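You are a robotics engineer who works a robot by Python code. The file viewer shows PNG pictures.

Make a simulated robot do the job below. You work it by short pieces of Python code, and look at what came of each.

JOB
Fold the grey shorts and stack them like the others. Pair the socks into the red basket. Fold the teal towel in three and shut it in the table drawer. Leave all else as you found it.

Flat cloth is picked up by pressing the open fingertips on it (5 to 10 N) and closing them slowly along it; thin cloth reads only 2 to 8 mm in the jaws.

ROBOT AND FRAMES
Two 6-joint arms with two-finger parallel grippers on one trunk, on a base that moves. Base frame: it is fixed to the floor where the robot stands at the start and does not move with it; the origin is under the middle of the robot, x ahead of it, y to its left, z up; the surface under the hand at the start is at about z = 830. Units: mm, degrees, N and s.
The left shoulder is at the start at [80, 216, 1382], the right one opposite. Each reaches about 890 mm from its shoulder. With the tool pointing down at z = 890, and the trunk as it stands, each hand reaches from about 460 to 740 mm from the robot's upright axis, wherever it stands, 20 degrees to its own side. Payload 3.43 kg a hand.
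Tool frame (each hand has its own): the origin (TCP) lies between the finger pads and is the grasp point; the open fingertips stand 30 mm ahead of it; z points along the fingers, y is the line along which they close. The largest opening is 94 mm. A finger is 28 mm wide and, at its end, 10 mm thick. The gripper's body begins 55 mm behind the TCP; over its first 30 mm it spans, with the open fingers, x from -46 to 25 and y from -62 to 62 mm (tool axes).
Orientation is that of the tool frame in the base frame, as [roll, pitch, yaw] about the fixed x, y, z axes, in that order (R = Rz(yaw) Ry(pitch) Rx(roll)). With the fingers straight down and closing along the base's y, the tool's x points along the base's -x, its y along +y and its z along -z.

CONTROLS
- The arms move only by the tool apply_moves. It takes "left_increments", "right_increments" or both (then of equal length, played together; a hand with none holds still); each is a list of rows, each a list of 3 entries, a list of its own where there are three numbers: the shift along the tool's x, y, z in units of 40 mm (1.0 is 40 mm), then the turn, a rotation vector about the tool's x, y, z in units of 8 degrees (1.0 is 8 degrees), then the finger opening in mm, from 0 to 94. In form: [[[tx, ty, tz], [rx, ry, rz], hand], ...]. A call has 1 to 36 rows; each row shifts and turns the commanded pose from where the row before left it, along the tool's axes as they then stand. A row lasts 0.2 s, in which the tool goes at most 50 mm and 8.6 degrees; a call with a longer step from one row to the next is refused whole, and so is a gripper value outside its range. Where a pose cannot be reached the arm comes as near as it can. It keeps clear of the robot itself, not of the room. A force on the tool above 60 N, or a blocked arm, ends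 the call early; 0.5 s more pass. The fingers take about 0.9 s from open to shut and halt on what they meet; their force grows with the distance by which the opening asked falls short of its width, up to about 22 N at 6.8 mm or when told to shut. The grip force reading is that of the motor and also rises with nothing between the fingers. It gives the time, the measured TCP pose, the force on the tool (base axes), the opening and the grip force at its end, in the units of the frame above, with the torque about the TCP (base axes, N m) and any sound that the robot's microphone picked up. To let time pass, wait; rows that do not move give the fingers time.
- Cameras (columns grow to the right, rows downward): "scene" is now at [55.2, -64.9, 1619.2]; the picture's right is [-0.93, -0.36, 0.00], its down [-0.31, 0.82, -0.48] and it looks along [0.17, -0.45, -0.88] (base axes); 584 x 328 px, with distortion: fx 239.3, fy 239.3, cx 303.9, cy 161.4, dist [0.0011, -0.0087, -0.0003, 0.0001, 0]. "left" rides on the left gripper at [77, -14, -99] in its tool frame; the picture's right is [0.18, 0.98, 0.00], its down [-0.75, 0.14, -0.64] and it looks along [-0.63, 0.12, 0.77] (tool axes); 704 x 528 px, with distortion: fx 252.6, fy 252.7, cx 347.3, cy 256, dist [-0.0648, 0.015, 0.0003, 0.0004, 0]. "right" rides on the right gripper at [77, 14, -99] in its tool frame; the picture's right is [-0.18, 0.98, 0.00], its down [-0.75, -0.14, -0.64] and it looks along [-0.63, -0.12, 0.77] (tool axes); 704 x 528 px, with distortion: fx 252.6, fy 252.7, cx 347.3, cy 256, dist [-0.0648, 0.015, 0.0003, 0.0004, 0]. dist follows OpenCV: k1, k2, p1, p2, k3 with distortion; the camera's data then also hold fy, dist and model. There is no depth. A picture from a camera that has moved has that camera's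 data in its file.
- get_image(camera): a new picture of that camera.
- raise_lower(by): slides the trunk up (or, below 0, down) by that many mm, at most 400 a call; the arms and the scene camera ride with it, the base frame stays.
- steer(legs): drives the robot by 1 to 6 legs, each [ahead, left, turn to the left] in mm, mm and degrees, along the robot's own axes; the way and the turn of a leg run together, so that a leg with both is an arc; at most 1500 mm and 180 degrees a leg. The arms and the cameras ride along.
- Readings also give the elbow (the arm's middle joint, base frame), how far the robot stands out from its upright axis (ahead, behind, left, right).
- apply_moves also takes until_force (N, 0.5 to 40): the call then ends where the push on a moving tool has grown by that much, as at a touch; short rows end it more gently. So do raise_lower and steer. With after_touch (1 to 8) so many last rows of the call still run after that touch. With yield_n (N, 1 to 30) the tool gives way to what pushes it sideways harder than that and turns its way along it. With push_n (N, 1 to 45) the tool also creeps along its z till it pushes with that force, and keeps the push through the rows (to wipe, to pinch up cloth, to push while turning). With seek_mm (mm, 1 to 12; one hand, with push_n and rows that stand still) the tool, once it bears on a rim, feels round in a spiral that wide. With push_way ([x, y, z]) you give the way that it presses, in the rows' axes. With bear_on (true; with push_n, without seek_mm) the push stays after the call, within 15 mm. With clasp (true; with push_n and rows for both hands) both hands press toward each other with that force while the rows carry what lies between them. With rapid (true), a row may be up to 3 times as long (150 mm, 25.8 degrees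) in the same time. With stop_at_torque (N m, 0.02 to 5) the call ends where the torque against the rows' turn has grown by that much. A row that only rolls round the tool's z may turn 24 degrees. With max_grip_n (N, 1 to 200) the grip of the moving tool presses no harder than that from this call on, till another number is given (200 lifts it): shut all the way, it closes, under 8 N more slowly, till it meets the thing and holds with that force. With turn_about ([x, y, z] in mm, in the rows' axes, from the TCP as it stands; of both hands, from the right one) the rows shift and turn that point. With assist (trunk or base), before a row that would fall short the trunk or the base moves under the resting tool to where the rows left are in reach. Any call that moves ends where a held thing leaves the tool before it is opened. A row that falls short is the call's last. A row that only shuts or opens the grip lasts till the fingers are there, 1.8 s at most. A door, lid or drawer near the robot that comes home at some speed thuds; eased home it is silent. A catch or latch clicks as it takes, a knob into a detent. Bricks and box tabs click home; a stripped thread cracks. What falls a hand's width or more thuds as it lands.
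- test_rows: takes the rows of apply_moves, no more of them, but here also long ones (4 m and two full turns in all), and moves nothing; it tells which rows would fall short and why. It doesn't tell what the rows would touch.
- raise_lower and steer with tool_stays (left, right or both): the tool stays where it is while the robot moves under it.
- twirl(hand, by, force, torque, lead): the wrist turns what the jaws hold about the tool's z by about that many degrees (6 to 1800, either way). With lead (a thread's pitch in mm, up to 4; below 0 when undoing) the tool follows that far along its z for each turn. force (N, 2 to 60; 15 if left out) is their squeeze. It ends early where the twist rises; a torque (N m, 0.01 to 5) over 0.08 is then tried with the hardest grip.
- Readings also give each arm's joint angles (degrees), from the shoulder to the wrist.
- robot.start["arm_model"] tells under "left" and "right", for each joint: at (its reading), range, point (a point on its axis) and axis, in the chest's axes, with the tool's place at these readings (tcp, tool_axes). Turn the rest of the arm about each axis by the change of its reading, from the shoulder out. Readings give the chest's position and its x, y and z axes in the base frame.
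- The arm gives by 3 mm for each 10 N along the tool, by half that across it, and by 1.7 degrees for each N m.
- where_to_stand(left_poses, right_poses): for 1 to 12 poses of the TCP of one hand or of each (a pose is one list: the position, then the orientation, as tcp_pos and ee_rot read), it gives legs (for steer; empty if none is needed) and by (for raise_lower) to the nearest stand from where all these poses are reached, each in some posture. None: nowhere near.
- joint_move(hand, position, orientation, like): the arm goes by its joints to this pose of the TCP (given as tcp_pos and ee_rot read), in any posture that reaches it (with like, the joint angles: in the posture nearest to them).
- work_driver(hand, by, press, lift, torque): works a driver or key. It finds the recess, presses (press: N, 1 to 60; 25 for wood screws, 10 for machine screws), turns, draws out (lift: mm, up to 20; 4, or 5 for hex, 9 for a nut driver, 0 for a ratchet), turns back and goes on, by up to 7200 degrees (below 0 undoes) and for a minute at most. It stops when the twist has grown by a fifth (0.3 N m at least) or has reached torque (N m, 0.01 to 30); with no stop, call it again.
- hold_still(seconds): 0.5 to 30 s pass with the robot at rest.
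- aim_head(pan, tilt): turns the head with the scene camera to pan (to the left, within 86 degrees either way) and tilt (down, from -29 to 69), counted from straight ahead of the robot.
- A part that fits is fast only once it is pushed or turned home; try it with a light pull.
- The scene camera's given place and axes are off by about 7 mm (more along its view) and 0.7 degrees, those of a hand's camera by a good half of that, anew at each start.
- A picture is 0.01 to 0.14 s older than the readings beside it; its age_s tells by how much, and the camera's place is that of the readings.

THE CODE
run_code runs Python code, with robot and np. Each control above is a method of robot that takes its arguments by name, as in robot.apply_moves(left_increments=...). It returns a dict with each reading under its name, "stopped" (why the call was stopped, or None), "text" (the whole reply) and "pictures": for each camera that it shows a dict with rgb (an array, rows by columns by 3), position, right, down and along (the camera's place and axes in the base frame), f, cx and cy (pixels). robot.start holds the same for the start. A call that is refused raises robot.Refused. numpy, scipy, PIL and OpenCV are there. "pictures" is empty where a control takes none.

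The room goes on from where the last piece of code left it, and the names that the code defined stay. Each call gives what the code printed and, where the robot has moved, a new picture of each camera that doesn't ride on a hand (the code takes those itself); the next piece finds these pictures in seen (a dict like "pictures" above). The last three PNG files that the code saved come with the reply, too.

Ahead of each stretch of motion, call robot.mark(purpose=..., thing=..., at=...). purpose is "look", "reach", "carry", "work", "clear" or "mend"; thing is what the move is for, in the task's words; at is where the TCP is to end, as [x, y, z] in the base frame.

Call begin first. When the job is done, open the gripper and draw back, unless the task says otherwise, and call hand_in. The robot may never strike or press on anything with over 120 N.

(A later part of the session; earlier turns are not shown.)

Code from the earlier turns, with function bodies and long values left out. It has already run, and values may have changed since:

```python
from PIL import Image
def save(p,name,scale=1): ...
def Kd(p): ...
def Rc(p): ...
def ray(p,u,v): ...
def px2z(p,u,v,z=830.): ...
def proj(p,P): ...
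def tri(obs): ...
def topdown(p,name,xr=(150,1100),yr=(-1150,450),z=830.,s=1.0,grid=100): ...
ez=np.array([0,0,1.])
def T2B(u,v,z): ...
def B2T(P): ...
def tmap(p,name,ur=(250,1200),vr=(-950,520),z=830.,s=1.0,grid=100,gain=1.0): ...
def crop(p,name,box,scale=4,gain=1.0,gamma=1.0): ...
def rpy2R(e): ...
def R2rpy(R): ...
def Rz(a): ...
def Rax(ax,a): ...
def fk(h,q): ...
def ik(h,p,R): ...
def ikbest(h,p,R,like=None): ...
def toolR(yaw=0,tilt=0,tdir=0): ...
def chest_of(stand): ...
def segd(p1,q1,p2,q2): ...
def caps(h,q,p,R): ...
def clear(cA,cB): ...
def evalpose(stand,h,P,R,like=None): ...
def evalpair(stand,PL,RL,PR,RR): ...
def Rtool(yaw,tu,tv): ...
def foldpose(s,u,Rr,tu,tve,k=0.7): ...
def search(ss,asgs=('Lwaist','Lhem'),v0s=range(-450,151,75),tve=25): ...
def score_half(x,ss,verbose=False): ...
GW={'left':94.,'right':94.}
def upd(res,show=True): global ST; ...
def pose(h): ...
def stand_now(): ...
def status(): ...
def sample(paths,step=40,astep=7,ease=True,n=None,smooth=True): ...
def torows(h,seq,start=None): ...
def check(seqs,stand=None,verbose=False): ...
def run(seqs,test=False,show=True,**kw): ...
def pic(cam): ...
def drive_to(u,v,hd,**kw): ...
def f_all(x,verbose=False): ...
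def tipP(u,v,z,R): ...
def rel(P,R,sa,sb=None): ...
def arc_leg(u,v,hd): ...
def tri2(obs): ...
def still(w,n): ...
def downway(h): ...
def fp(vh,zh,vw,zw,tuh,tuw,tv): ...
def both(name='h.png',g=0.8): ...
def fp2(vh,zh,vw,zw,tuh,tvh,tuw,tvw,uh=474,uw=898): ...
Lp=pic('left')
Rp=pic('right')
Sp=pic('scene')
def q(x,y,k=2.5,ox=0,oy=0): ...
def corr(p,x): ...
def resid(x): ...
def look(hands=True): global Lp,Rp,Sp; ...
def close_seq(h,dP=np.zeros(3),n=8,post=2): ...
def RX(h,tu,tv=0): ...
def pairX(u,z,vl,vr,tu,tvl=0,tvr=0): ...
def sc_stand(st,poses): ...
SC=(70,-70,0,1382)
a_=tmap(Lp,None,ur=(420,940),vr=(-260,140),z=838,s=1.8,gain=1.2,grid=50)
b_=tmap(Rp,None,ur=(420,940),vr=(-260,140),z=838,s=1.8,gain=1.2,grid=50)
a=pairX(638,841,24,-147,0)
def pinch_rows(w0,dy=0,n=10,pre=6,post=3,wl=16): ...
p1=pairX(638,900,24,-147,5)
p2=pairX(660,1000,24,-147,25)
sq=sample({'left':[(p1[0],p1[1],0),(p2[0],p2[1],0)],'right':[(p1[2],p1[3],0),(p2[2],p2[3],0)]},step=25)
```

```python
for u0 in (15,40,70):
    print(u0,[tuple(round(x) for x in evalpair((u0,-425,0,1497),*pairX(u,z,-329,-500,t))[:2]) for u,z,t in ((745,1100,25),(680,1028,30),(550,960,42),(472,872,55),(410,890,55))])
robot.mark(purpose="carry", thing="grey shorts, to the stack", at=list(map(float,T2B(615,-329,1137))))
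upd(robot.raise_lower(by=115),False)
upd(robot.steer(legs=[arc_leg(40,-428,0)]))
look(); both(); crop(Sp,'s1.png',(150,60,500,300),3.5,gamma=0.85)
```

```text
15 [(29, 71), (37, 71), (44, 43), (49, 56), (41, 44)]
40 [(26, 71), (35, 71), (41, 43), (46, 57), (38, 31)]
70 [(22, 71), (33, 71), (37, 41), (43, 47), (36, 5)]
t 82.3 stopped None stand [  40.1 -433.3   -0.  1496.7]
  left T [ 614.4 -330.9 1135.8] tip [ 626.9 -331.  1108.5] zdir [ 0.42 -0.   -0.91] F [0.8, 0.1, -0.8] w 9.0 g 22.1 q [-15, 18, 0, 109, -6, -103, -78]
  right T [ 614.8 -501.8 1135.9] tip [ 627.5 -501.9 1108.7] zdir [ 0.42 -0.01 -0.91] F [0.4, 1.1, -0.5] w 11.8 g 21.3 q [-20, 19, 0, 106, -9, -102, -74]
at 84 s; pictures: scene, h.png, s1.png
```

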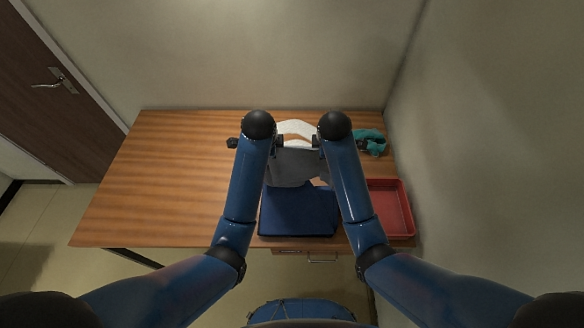

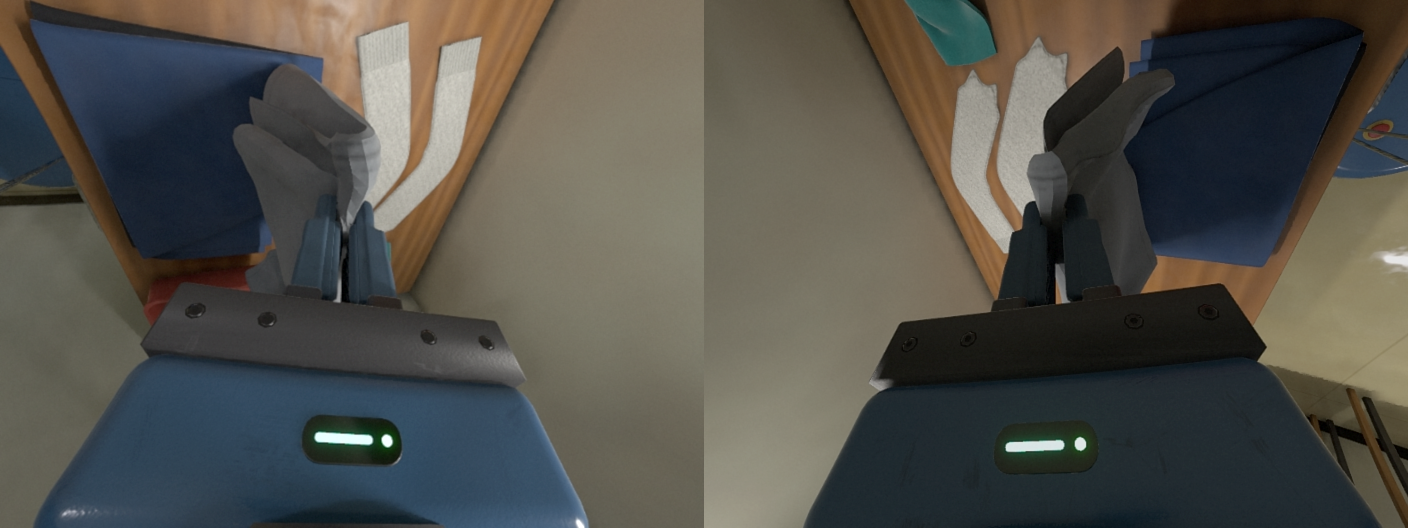

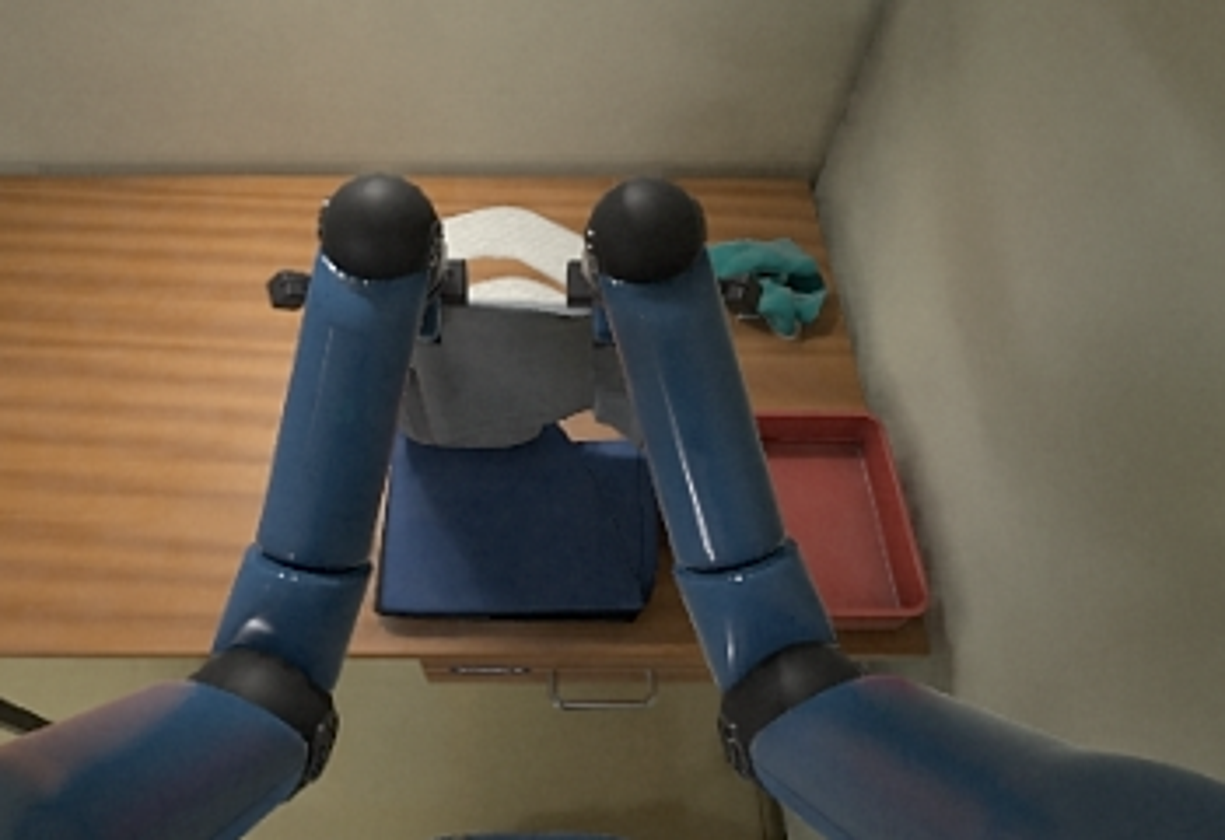

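```python
VL,VR=-329,-500
pts=[pairX(715,1104,VL,VR,25),pairX(742,1070,VL,VR,25),pairX(715,1040,VL,VR,28),pairX(680,1020,VL,VR,30),pairX(625,997,VL,VR,35)]
robot.mark(purpose="carry", thing="grey shorts, lay on the stack", at=list(map(float,pairX(474,876,VL,VR,55)[0])))
sq=sample({'left':[(a[0],a[1],0) for a in pts],'right':[(a[2],a[3],0) for a in pts]},step=20)
w=check(sq); run(sq)
look(); both(); crop(Sp,'s1.png',(150,60,500,300),3.5,gamma=0.85)
```

```text
rows 16 joint margin 13 clearance 55 max joint step 6
t 88.5 stopped None stand [  40.2 -436.6   -0.  1496.7]
  left T [ 608.  -331.  1022.3] tip [ 625.2 -331.   997.7] zdir [ 0.57  0.   -0.82] F [1.4, 1.7, -1.3] w 8.7 g 21.2 q [-17, 5, 0, 100, -10, -72, -73]
  right T [ 607.9 -501.8 1022. ] tip [ 625.1 -501.7  997.4] zdir [ 0.57  0.   -0.82] F [0.3, 0.8, 0.8] w 11.8 g 21.4 q [-22, 7, 0, 98, -13, -73, -68]
   ["left joints allow a turn about the tool's z of: [100.0, -240.0]", "right joints allow a turn about the tool's z of: [240.0, -100.0]"]
at 90 s; pictures: scene, h.png, s1.png
```

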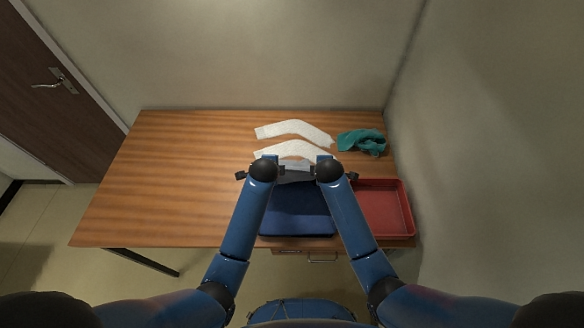

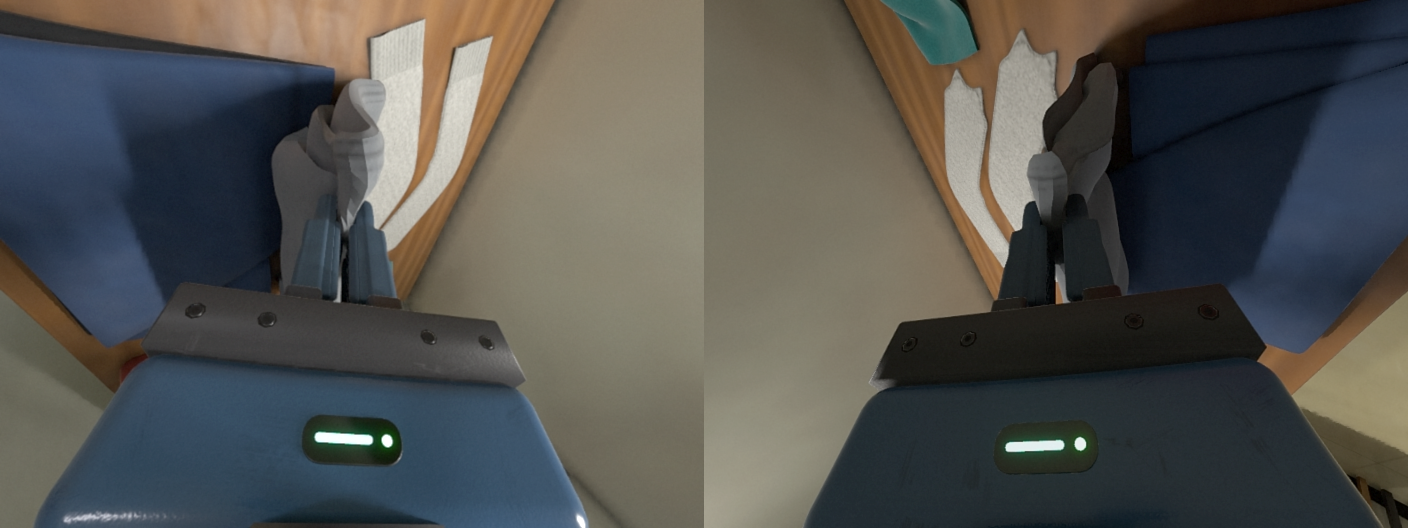

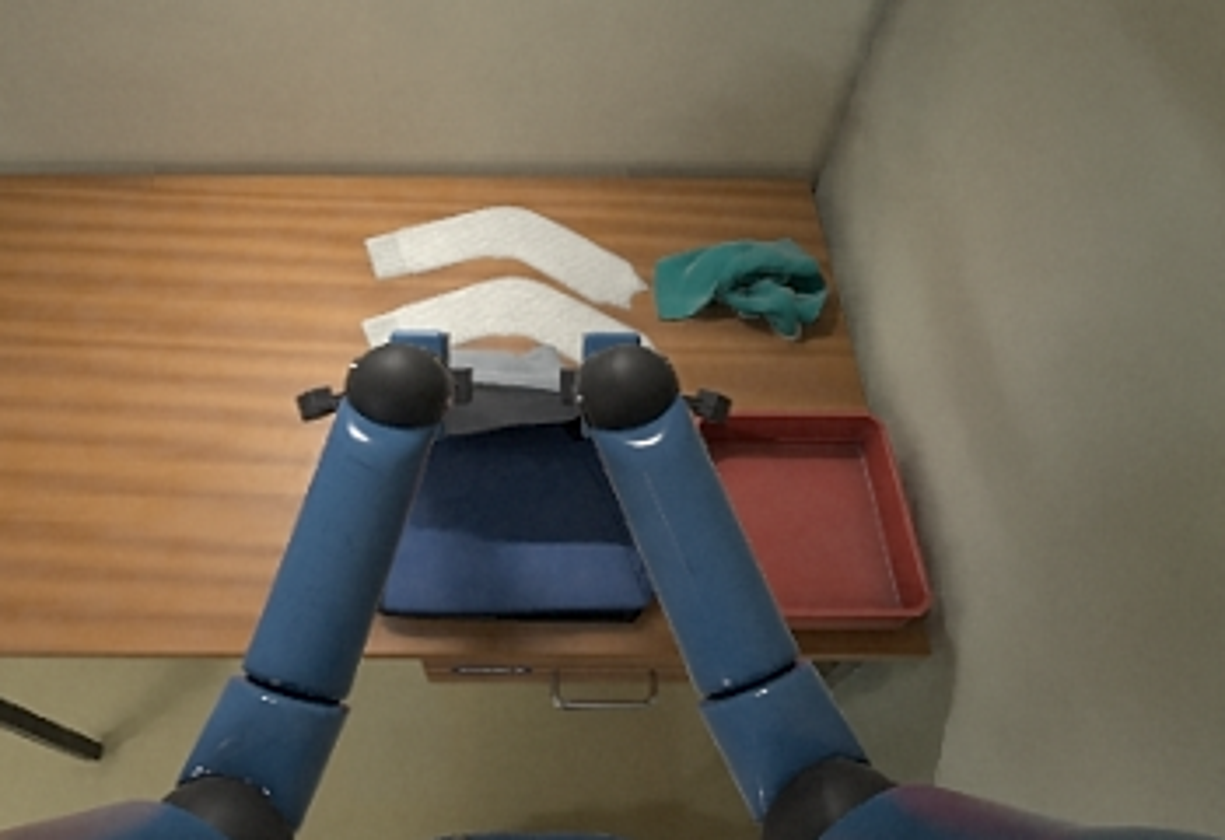

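```python
VL,VR=-328,-499
pts=[pairX(550,958,VL,VR,44),pairX(498,910,VL,VR,52),pairX(473,876,VL,VR,58)]
sq=sample({'left':[(a[0],a[1],0) for a in pts],'right':[(a[2],a[3],0) for a in pts]},step=18)
w=check(sq); run(sq)
look(); both(); tmap(Sp,'t1.png',ur=(350,820),vr=(-680,-180),z=865,s=2,gain=1.2,grid=50)
```

```text
rows 14 joint margin 41 clearance 42 max joint step 10
t 98.0 stopped None stand [  39.5 -436.5   -0.  1496.8]
  left T [ 447.1 -328.3  892.1] tip [ 472.6 -328.4  876.2] zdir [ 0.85 -0.   -0.53] F [3.0, -0.5, 0.4] w 8.7 g 20.8 q [-35, -21, 0, 91, -62, -33, -12]
  right T [ 447.1 -500.   892.1] tip [ 472.5 -500.   876.2] zdir [ 0.85  0.   -0.53] F [0.5, 1.2, 0.9] w 11.5 g 20.7 q [-45, -17, 0, 88, -63, -42, -7]
   ["left joints allow a turn about the tool's z of: [160.0, -180.0]", "right joints allow a turn about the tool's z of: [180.0, -160.0]"]
at 100 s; pictures: scene, h.png, t1.png
```

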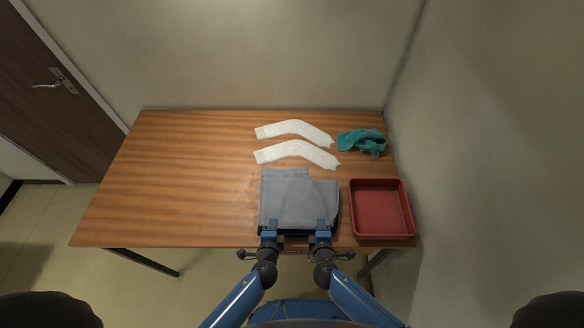

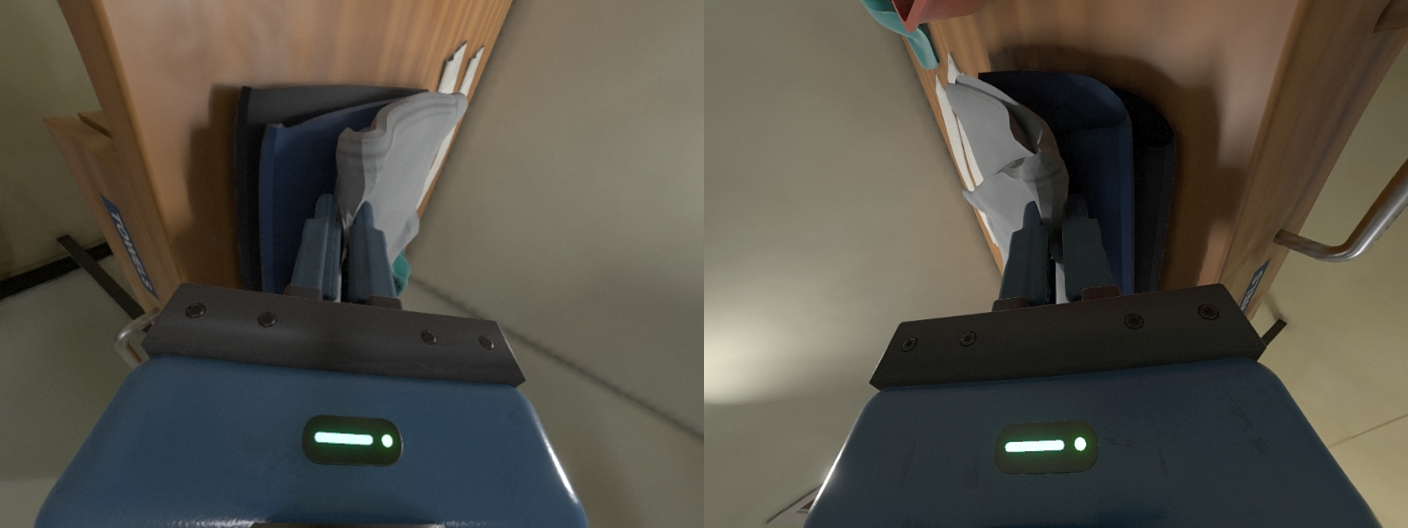

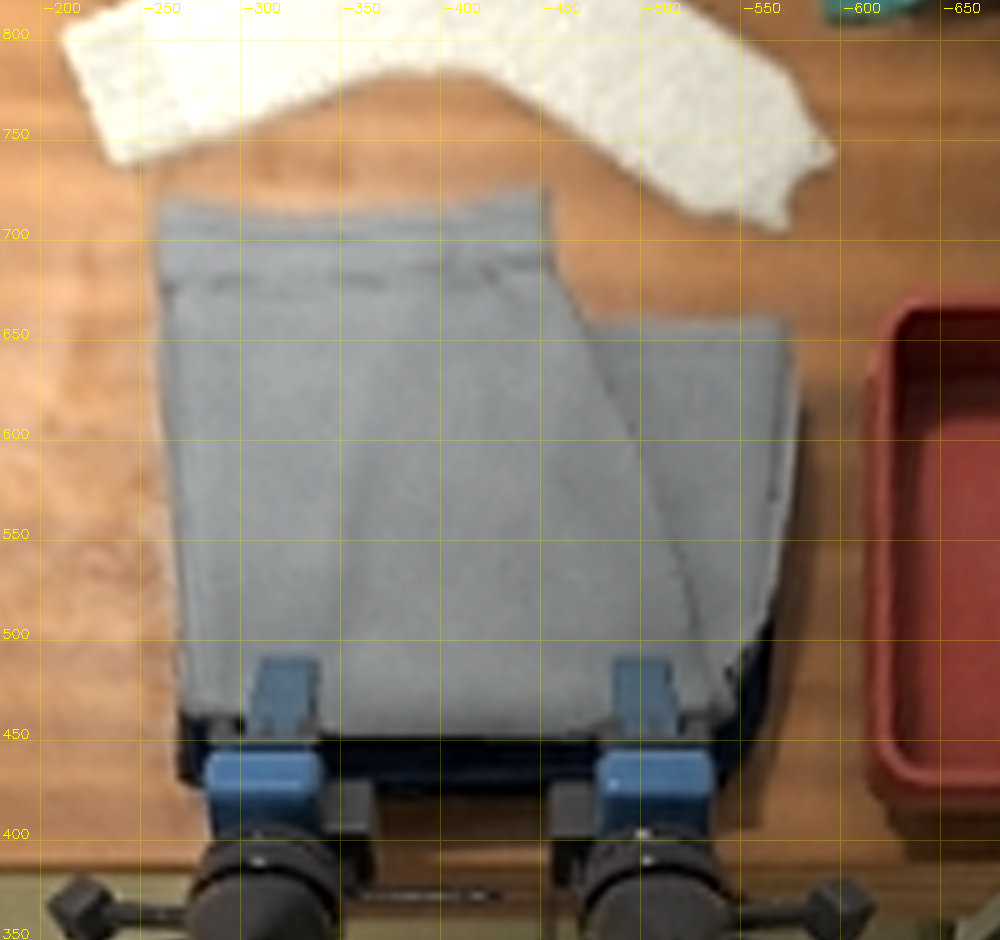

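```python
VL,VR=-330,-501
pts=[(pairX(463,872,VL,VR,60),0),(pairX(467,879,VL,VR,60),28)]
sq=sample({'left':[(a[0],a[1],w) for a,w in pts],'right':[(a[2],a[3],w) for a,w in pts]},step=8)
for h in sq: sq[h]=[(P,R,0 if w<14 else w) for P,R,w in sq[h]]+[sq[h][-1]]*2
robot.mark(purpose="carry", thing="grey shorts, lay on the stack", at=list(map(float,pts[0][0][0])))
run(sq)
pts=[(pairX(418,886,VL,VR,60),28),(pairX(405,925,VL,VR,52),36),(pairX(440,985,VL+10,VR-10,40),55)]
robot.mark(purpose="clear", thing="grey shorts", at=list(map(float,pts[-1][0][0])))
sq=sample({'left':[(a[0],a[1],w) for a,w in pts],'right':[(a[2],a[3],w) for a,w in pts]},step=24)
w=check(sq); run(sq)
look(); both(); tmap(Sp,'t1.png',ur=(350,1120),vr=(-900,-130),z=834,s=1.5,gain=1.1,grid=50)
```

```text
t 101.9 stopped None stand [  38.4 -436.7   -0.  1496.7]
  left T [ 440.1 -329.1  894.4] tip [ 466.1 -329.   879.4] zdir [ 0.87  0.   -0.5 ] F [4.5, 1.5, 4.9] w 26.9 g 0.1 q [-37, -22, 0, 91, -68, -34, -6]
  right T [ 440.  -501.4  894. ] tip [ 466.1 -501.3  879.1] zdir [ 0.87  0.01 -0.5 ] F [0.7, 3.5, 0.7] w 28.0 g 0.0 q [-46, -18, 0, 88, -68, -42, -1]
   ["left joints allow a turn about the tool's z of: [160.0, -170.0]", "right joints allow a turn about the tool's z of: [170.0, -170.0]"]
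rows 9 joint margin 23 clearance 24 max joint step 11
t 104.6 stopped None stand [  39.1 -436.6   -0.  1496.7]
  left T [ 421.2 -320.2 1007.6] tip [ 440.6 -320.2  984.7] zdir [ 0.65  0.   -0.76] F [2.3, 0.4, -0.6] w 55.7 g 0.0 q [-30, -26, 0, 124, -21, -64, -56]
  right T [ 421.7 -509.9 1008. ] tip [ 441. -510.  985.] zdir [ 0.64 -0.   -0.77] F [0.8, 2.2, -0.5] w 55.7 g 0.0 q [-40, -21, 0, 121, -26, -70, -47]
   ["left joints allow a turn about the tool's z of: [110.0, -220.0]", "right joints allow a turn about the tool's z of: [220.0, -120.0]"]
at 105 s; pictures: scene, h.png, t1.png
```

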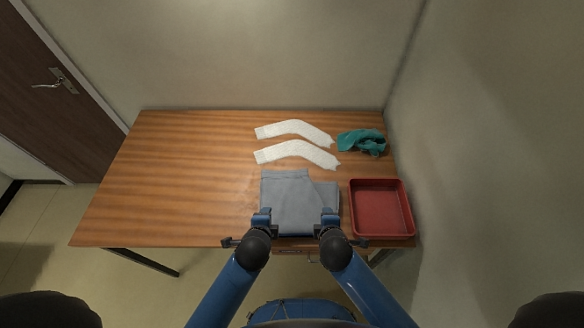

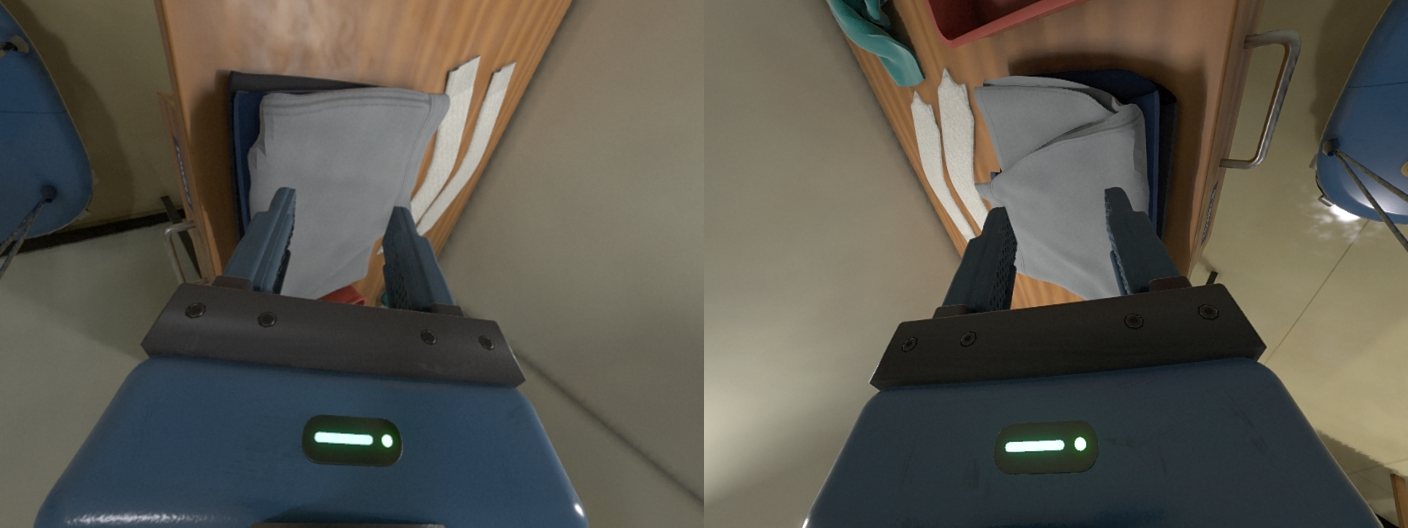

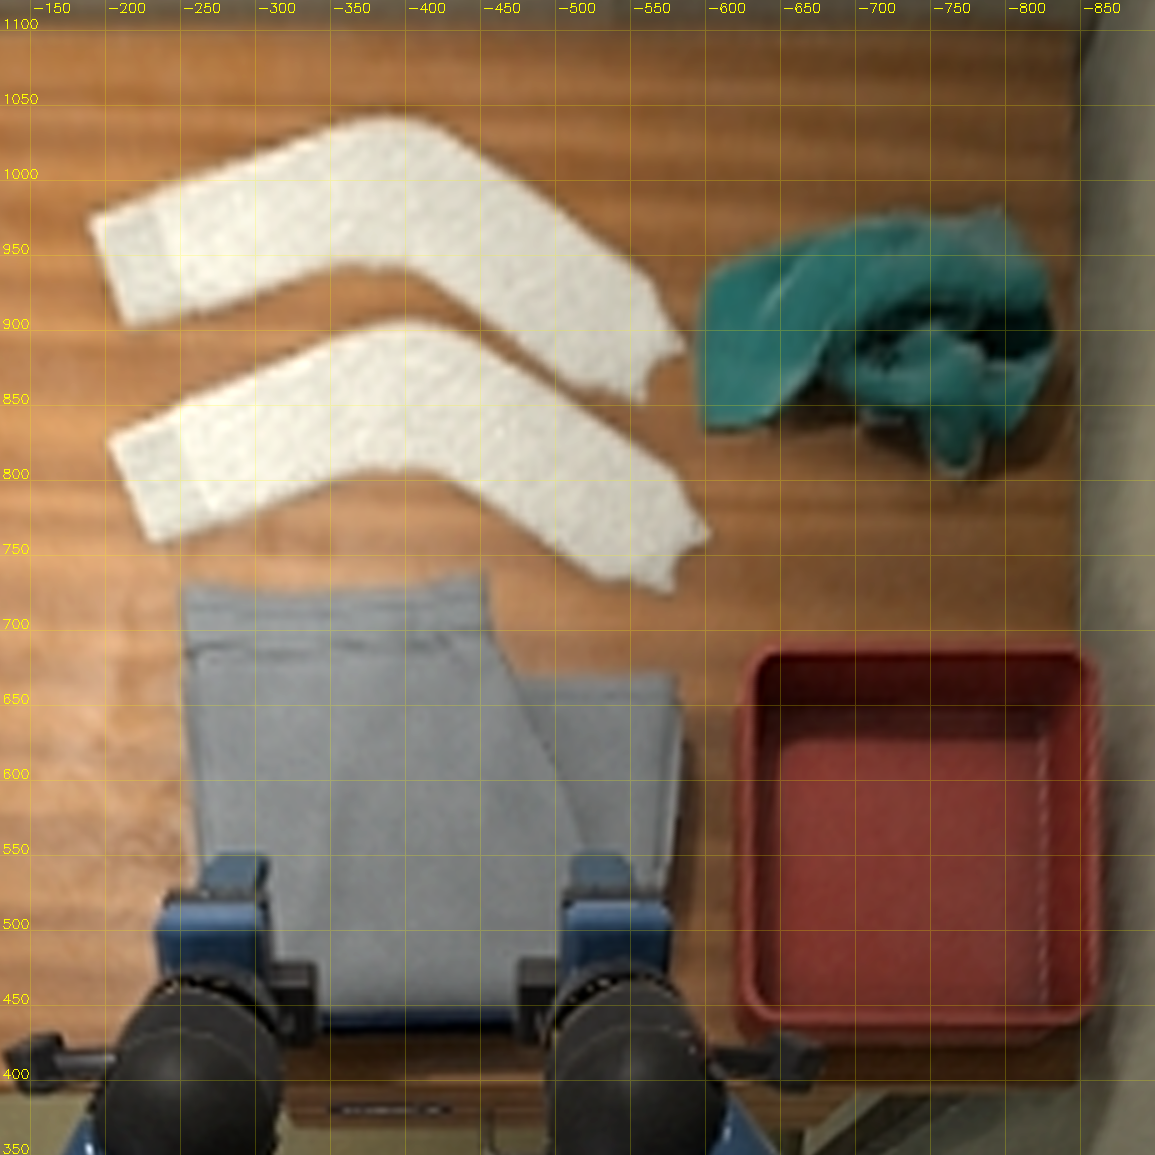

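```python
S_after_shorts=Sp
RC=toolR(17,28,17); RTo=toolR(-35,28,-35)
def sockposes(z,d=(0,0,0,0)): return tipP(962+d[0],-242+d[1],z,RC),RC,tipP(912+d[2],-529+d[3],z,RTo),RTo
ps=[sockposes(840),sockposes(930),sockposes(880,(-145,-15,-125,-18)),sockposes(842,(-145,-15,-125,-18))]
Rh=toolR(-5,25,-5)
for u0 in (130,160,190):
  for zc in (1340,1400,1450,1497):
    print(u0,zc,[tuple(round(x) for x in evalpair((u0,-436,0,zc),*a)[:2]) for a in ps])
print('handle',tri2([(Rp,1297-704,37),(Sp,*q(655,707,3.5,150,60))]),tri2([(Rp,1257-704,165),(Sp,*q(553,707,3.5,150,60))]))
crop(Sp,'s1.png',(320,115,410,175),12,gamma=0.8)
```

```text
130 1340 [(-99, -99), (13, 95), (26, 95), (32, 95)]
130 1400 [(-99, -99), (-99, -99), (36, 95), (42, 95)]
130 1450 [(-99, -99), (-99, -99), (45, 95), (35, 95)]
130 1497 [(-99, -99), (-99, -99), (32, 95), (8, 95)]
160 1340 [(-99, -99), (33, 95), (23, 95), (29, 94)]
160 1400 [(-99, -99), (21, 95), (33, 93), (39, 94)]
160 1450 [(-99, -99), (-99, -99), (41, 94), (46, 95)]
160 1497 [(-99, -99), (-99, -99), (43, 95), (30, 95)]
190 1340 [(32, 95), (27, 95), (21, 81), (27, 78)]
190 1400 [(-99, -99), (37, 95), (30, 77), (36, 76)]
190 1450 [(-99, -99), (26, 95), (38, 77), (45, 80)]
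190 1497 [(-99, -99), (-99, -99), (47, 81), (41, 88)]
handle (array([ 361.4, -565.4,  757.5]), array([0.3, 0.3])) (array([ 363.1, -455.2,  742.2]), array([1.1, 1.1]))
at 105 s; pictures: s1.png
```

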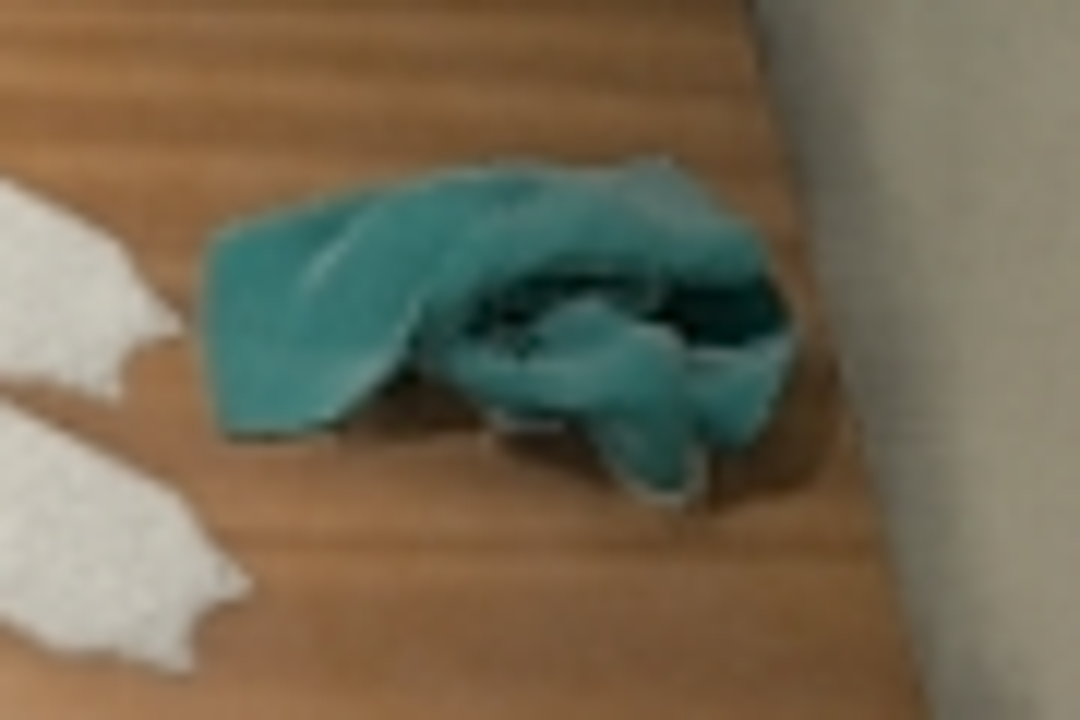

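```python
SD=(190,-425,0,1347)
a=sockposes(915,(-8,0,-8,0))
sq=sample({'left':[(*rel(a[0],a[1],SD),52)],'right':[(*rel(a[2],a[3],SD),52)]},step=45,astep=8)
robot.mark(purpose="reach", thing="far white sock, cuff and toe", at=list(map(float,a[0])))
w=check(sq)
if w[0]>0 and w[1]>5:
    run(sq)
    upd(robot.raise_lower(by=-150),False)
    upd(robot.steer(legs=[arc_leg(*SD[:3])]))
    look(); both()
    a_=tmap(Lp,None,ur=(720,1080),vr=(-480,-130),z=832,s=2,gain=1.0,grid=50); b_=tmap(Rp,None,ur=(720,1080),vr=(-720,-330),z=832,s=2,gain=1.0,grid=50)
    Image.fromarray(np.hstack([a_,b_])).save('t2.png')
```

```text
rows 17 joint margin 24 clearance 26 max joint step 7
t 108.5 stopped None stand [  39.7 -436.7   -0.  1496.7]
  left T [ 790.1 -257.6 1089. ] tip [ 803.3 -253.4 1062.4] zdir [ 0.44  0.14 -0.89] F [2.7, 0.6, -0.6] w 52.6 g 0.2 q [-6, 41, 0, 60, -11, -76, 24]
  right T [ 742.  -532.4 1089.4] tip [ 753.4 -540.7 1062.9] zdir [ 0.38 -0.28 -0.88] F [0.3, 2.1, -0.3] w 52.9 g 0.0 q [-18, 38, 0, 64, -22, -86, 51]
   ["left joints allow a turn about the tool's z of: [190.0, -140.0]", "right joints allow a turn about the tool's z of: [120.0, -220.0]"]
t 113.5 stopped None stand [ 193.5 -425.4   -0.  1346.4]
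  left T [ 943.7 -246.2  938.9] tip [ 956.9 -242.   912.3] zdir [ 0.44  0.14 -0.89] F [0.7, 1.5, -0.2] w 52.6 g 0.0 q [-6, 41, 0, 60, -11, -76, 24]
  right T [ 895.9 -521.2  939.4] tip [ 907.3 -529.5  912.9] zdir [ 0.38 -0.28 -0.88] F [0.1, 0.7, -0.8] w 52.9 g 0.1 q [-18, 39, 0, 64, -22, -86, 51]
at 114 s; pictures: scene, h.png, t2.png
```

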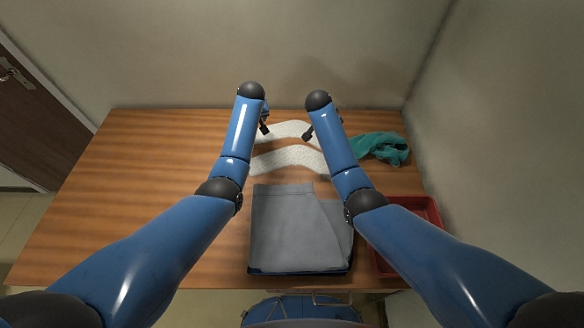

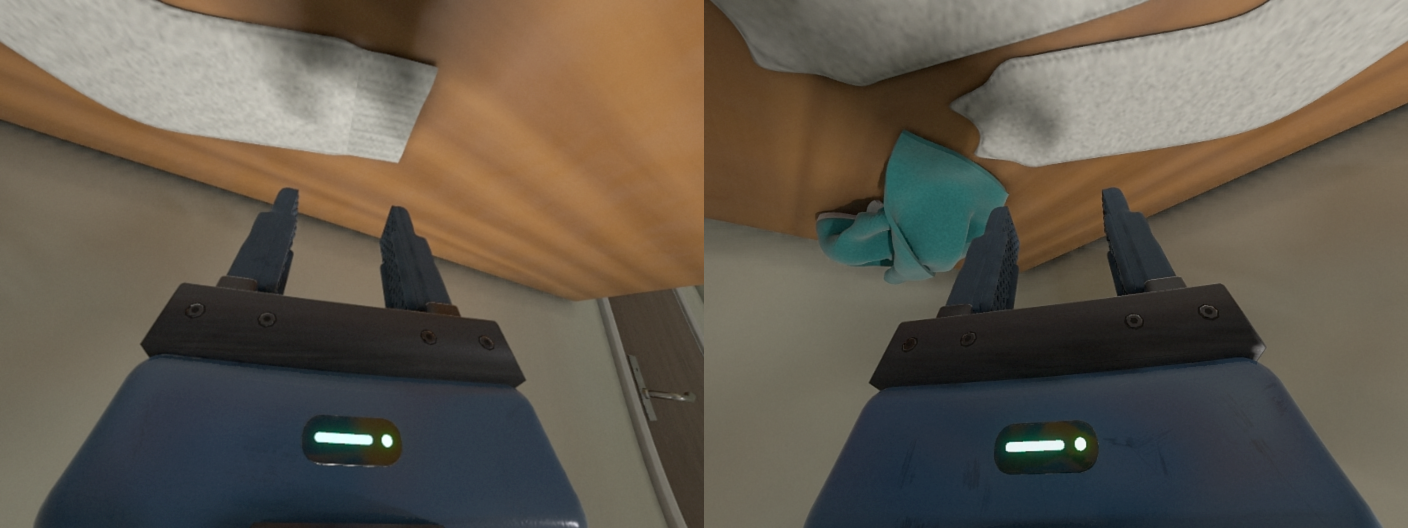

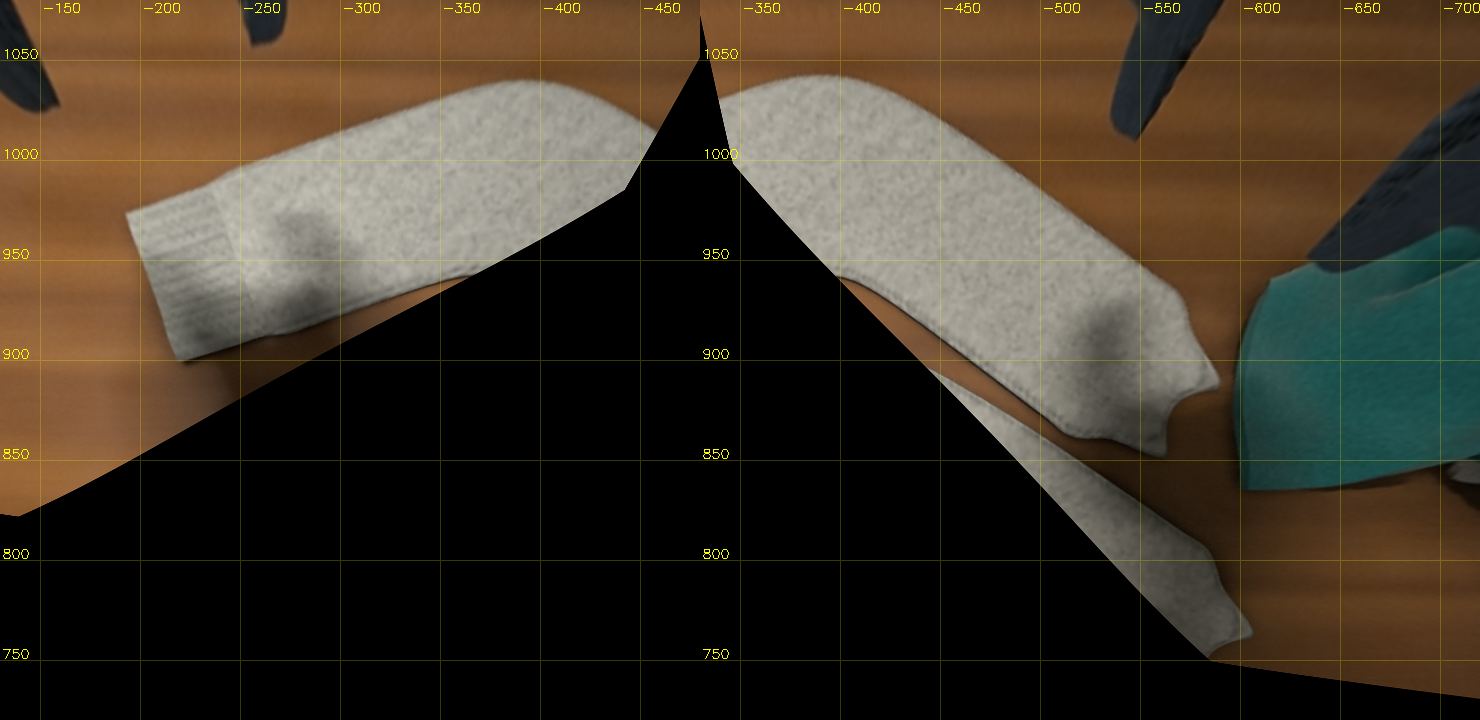

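```python
a=(tipP(963,-249,843,RC),RC,tipP(919,-533,843,RTo),RTo)
robot.mark(purpose="reach", thing="far white sock, cuff and toe", at=list(map(float,a[0])))
sq=sample({'left':[(a[0],a[1],52)],'right':[(a[2],a[3],52)]},step=22)
w=check(sq); run(sq,show=False)
robot.mark(purpose="work", thing="far white sock, pinch", at=list(map(float,a[0]-4*ez)))
res=upd(robot.apply_moves(left_increments=pinch_rows(52,-18,n=6,pre=5),right_increments=pinch_rows(52,18,n=6,pre=5),push_n=7,push_way=downway('left')))
GW.update(left=0,right=0)
look(); both()
```

```text
rows 5 joint margin 31 clearance 91 max joint step 5
t 118.5 stopped None stand [ 189.6 -425.6   -0.  1346.5]
  left T [ 954.1 -270.   865.3] tip [ 967.8 -265.7  838.9] zdir [ 0.46  0.14 -0.88] F [1.3, 3.2, 7.3] w 6.7 g 4.8 q [-9, 46, 0, 36, -14, -57, 31]
  right T [ 916.  -510.1  865.6] tip [ 927.6 -518.3  839.2] zdir [ 0.39 -0.27 -0.88] F [-1.9, -0.9, 8.0] w 5.9 g 2.8 q [-18, 46, 0, 37, -24, -67, 60]
   ["left joints allow a turn about the tool's z of: [200.0, -140.0]", "right joints allow a turn about the tool's z of: [110.0, -230.0]"]
at 119 s; pictures: scene, h.png
```

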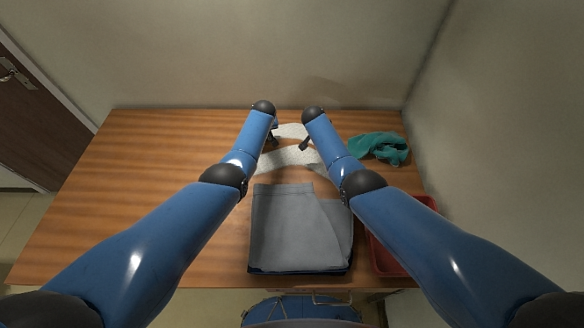

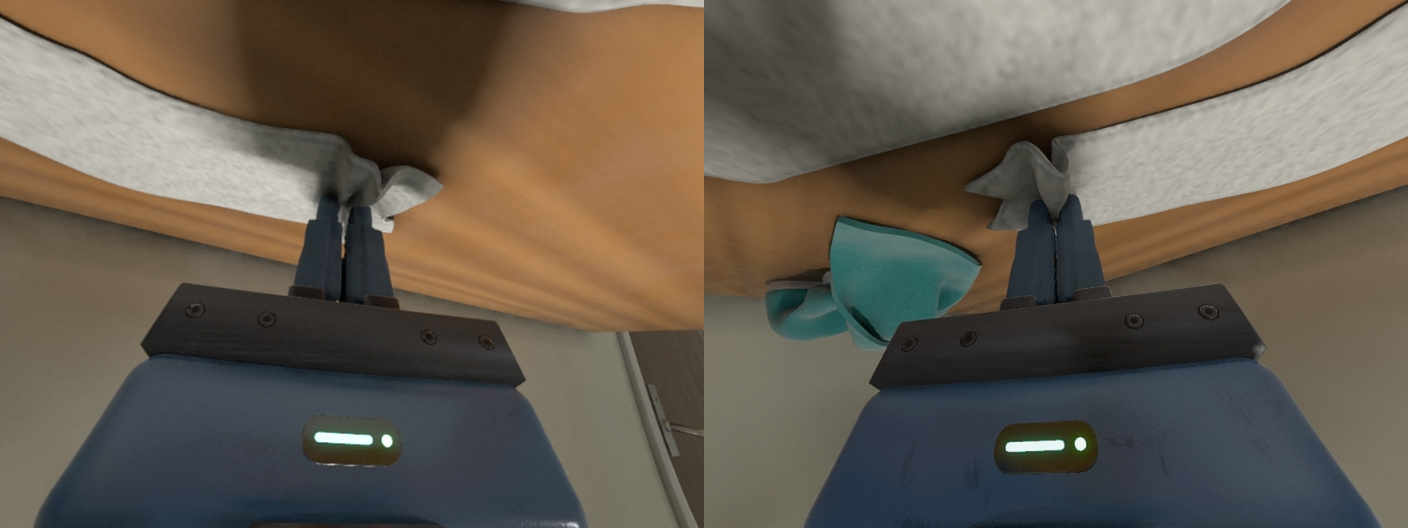

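```python
PL,RL=pose('left'); PR,RR=pose('right'); r3=Rz(3)
dl=T2B(-143,-14,0); dr=T2B(-129,-16,0)
def wp(P,R,d): return [(P+d*0.08+30*ez,R,0),(P+d*0.5+42*ez,Rz(1.5)@R,0),(P+d*0.92+30*ez,r3@R,0),(P+d+8*ez,r3@R,0)]
robot.mark(purpose="carry", thing="far white sock, onto its mate", at=list(map(float,PL+dl+8*ez)))
sq=sample({'left':wp(PL,RL,dl),'right':wp(PR,RR,dr)},step=18)
w=check(sq); run(sq,max_grip_n=200)
look(); both(); tmap(Sp,'t1.png',ur=(650,1120),vr=(-700,-130),z=836,s=2,gain=1.0,grid=50)
```

```text
rows 12 joint margin 26 clearance 56 max joint step 7
t 121.7 stopped None stand [ 192.1 -425.7   -0.  1346.6]
  left T [ 810.6 -284.1  869.9] tip [ 823.9 -279.4  843.4] zdir [ 0.44  0.16 -0.88] F [1.5, -0.6, 0.2] w 6.7 g 4.6 q [-13, 17, 0, 86, -15, -80, 33]
  right T [ 787.5 -526.6  871.4] tip [ 799.6 -533.9  845. ] zdir [ 0.4  -0.25 -0.88] F [0.5, -0.7, 2.2] w 3.9 g 22.3 q [-21, 18, 0, 86, -22, -86, 51]
   ["left joints allow a turn about the tool's z of: [200.0, -140.0]", "right joints allow a turn about the tool's z of: [120.0, -220.0]"]
at 122 s; pictures: scene, h.png, t1.png
```

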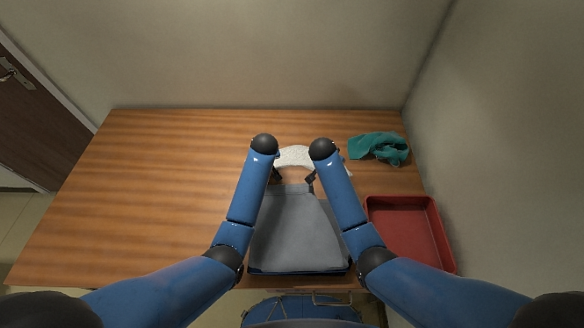

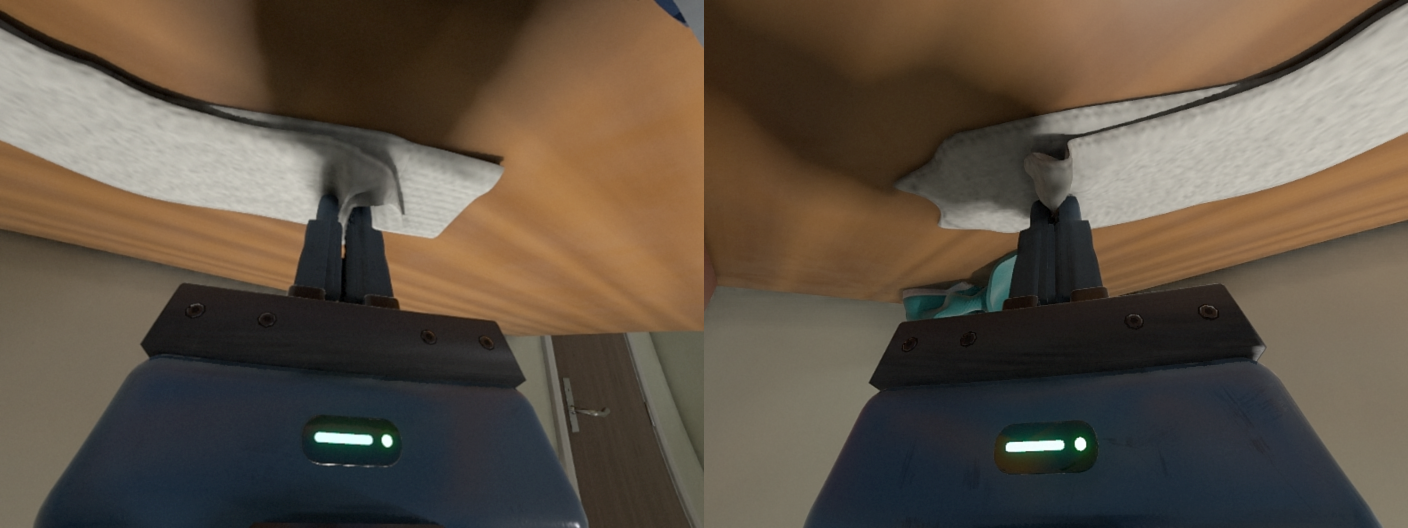

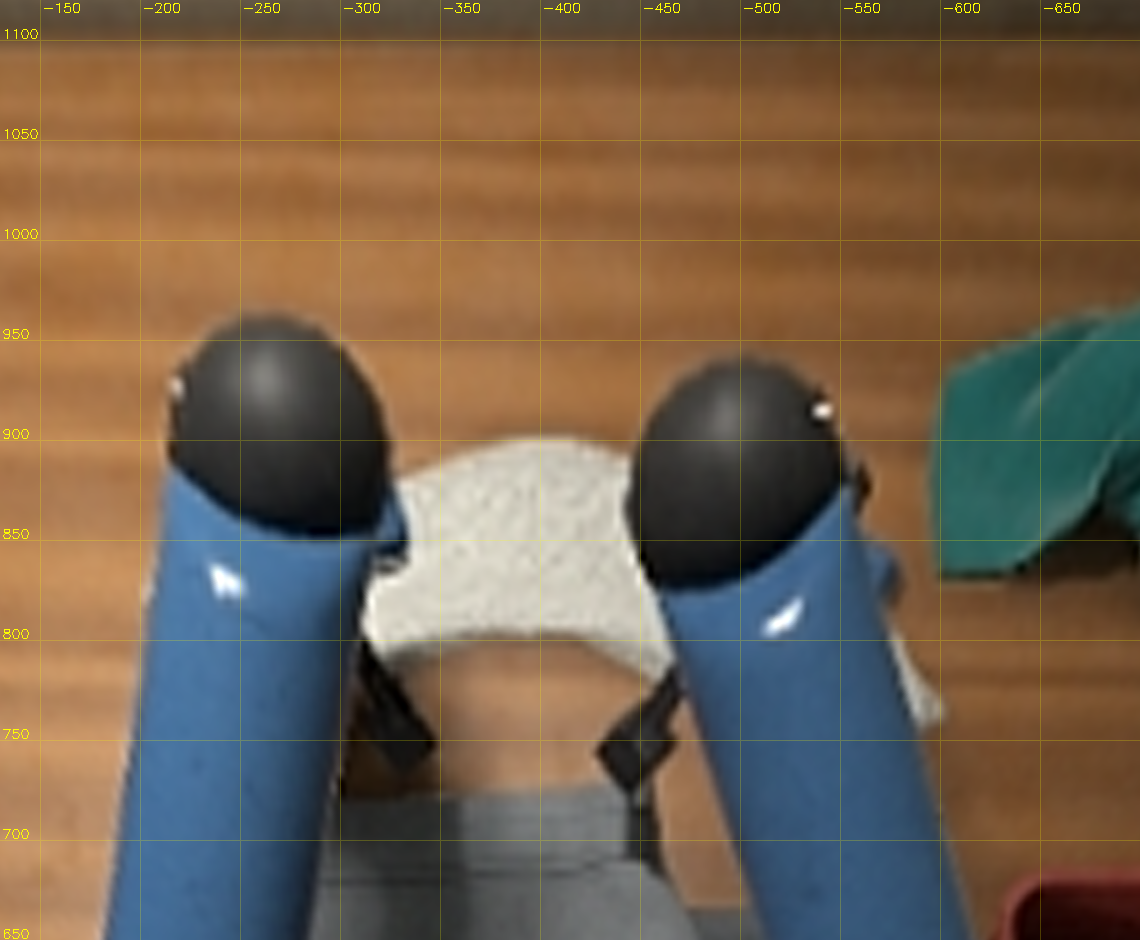

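```python
PL,RL=pose('left'); PR,RR=pose('right')
yl=RL[:,1]; yr=-RR[:,1]
robot.mark(purpose="clear", thing="far white sock, let go", at=list(map(float,PL+20*yl+60*ez)))
sq={'left':[(PL+6*ez+3*yl,RL,0),(PL+10*ez+8*yl,RL,60),(PL+10*ez+18*yl,RL,60),(PL+10*ez+24*yl,RL,60),(PL+14*ez+26*yl,RL,60),(PL+35*ez+26*yl,RL,60),(PL+62*ez+24*yl,RL,60)],
    'right':[(PR+8*ez+3*yr,RR,0),(PR+16*ez+8*yr,RR,60),(PR+16*ez+18*yr,RR,60),(PR+14*ez+24*yr,RR,60),(PR+16*ez+26*yr,RR,60),(PR+35*ez+24*yr,RR,60),(PR+62*ez+15*yr,RR,60)]}
run(sq)
look(); both()
```

```text
t 123.7 stopped None stand [ 192.5 -425.7   -0.  1346.5]
  left T [ 803.  -261.9  931. ] tip [ 816.3 -257.2  904.5] zdir [ 0.44  0.16 -0.88] F [2.4, 2.3, -1.2] w 59.9 g 0.1 q [-11, 18, 0, 97, -14, -90, 28]
  right T [ 780.4 -539.8  932.2] tip [ 792.3 -547.1  905.7] zdir [ 0.4  -0.24 -0.88] F [2.6, 1.1, -0.9] w 59.9 g 0.0 q [-20, 18, 0, 96, -22, -96, 46]
   ["left joints allow a turn about the tool's z of: [200.0, -140.0]", "right joints allow a turn about the tool's z of: [120.0, -210.0]"]
at 124 s; pictures: scene, h.png
```

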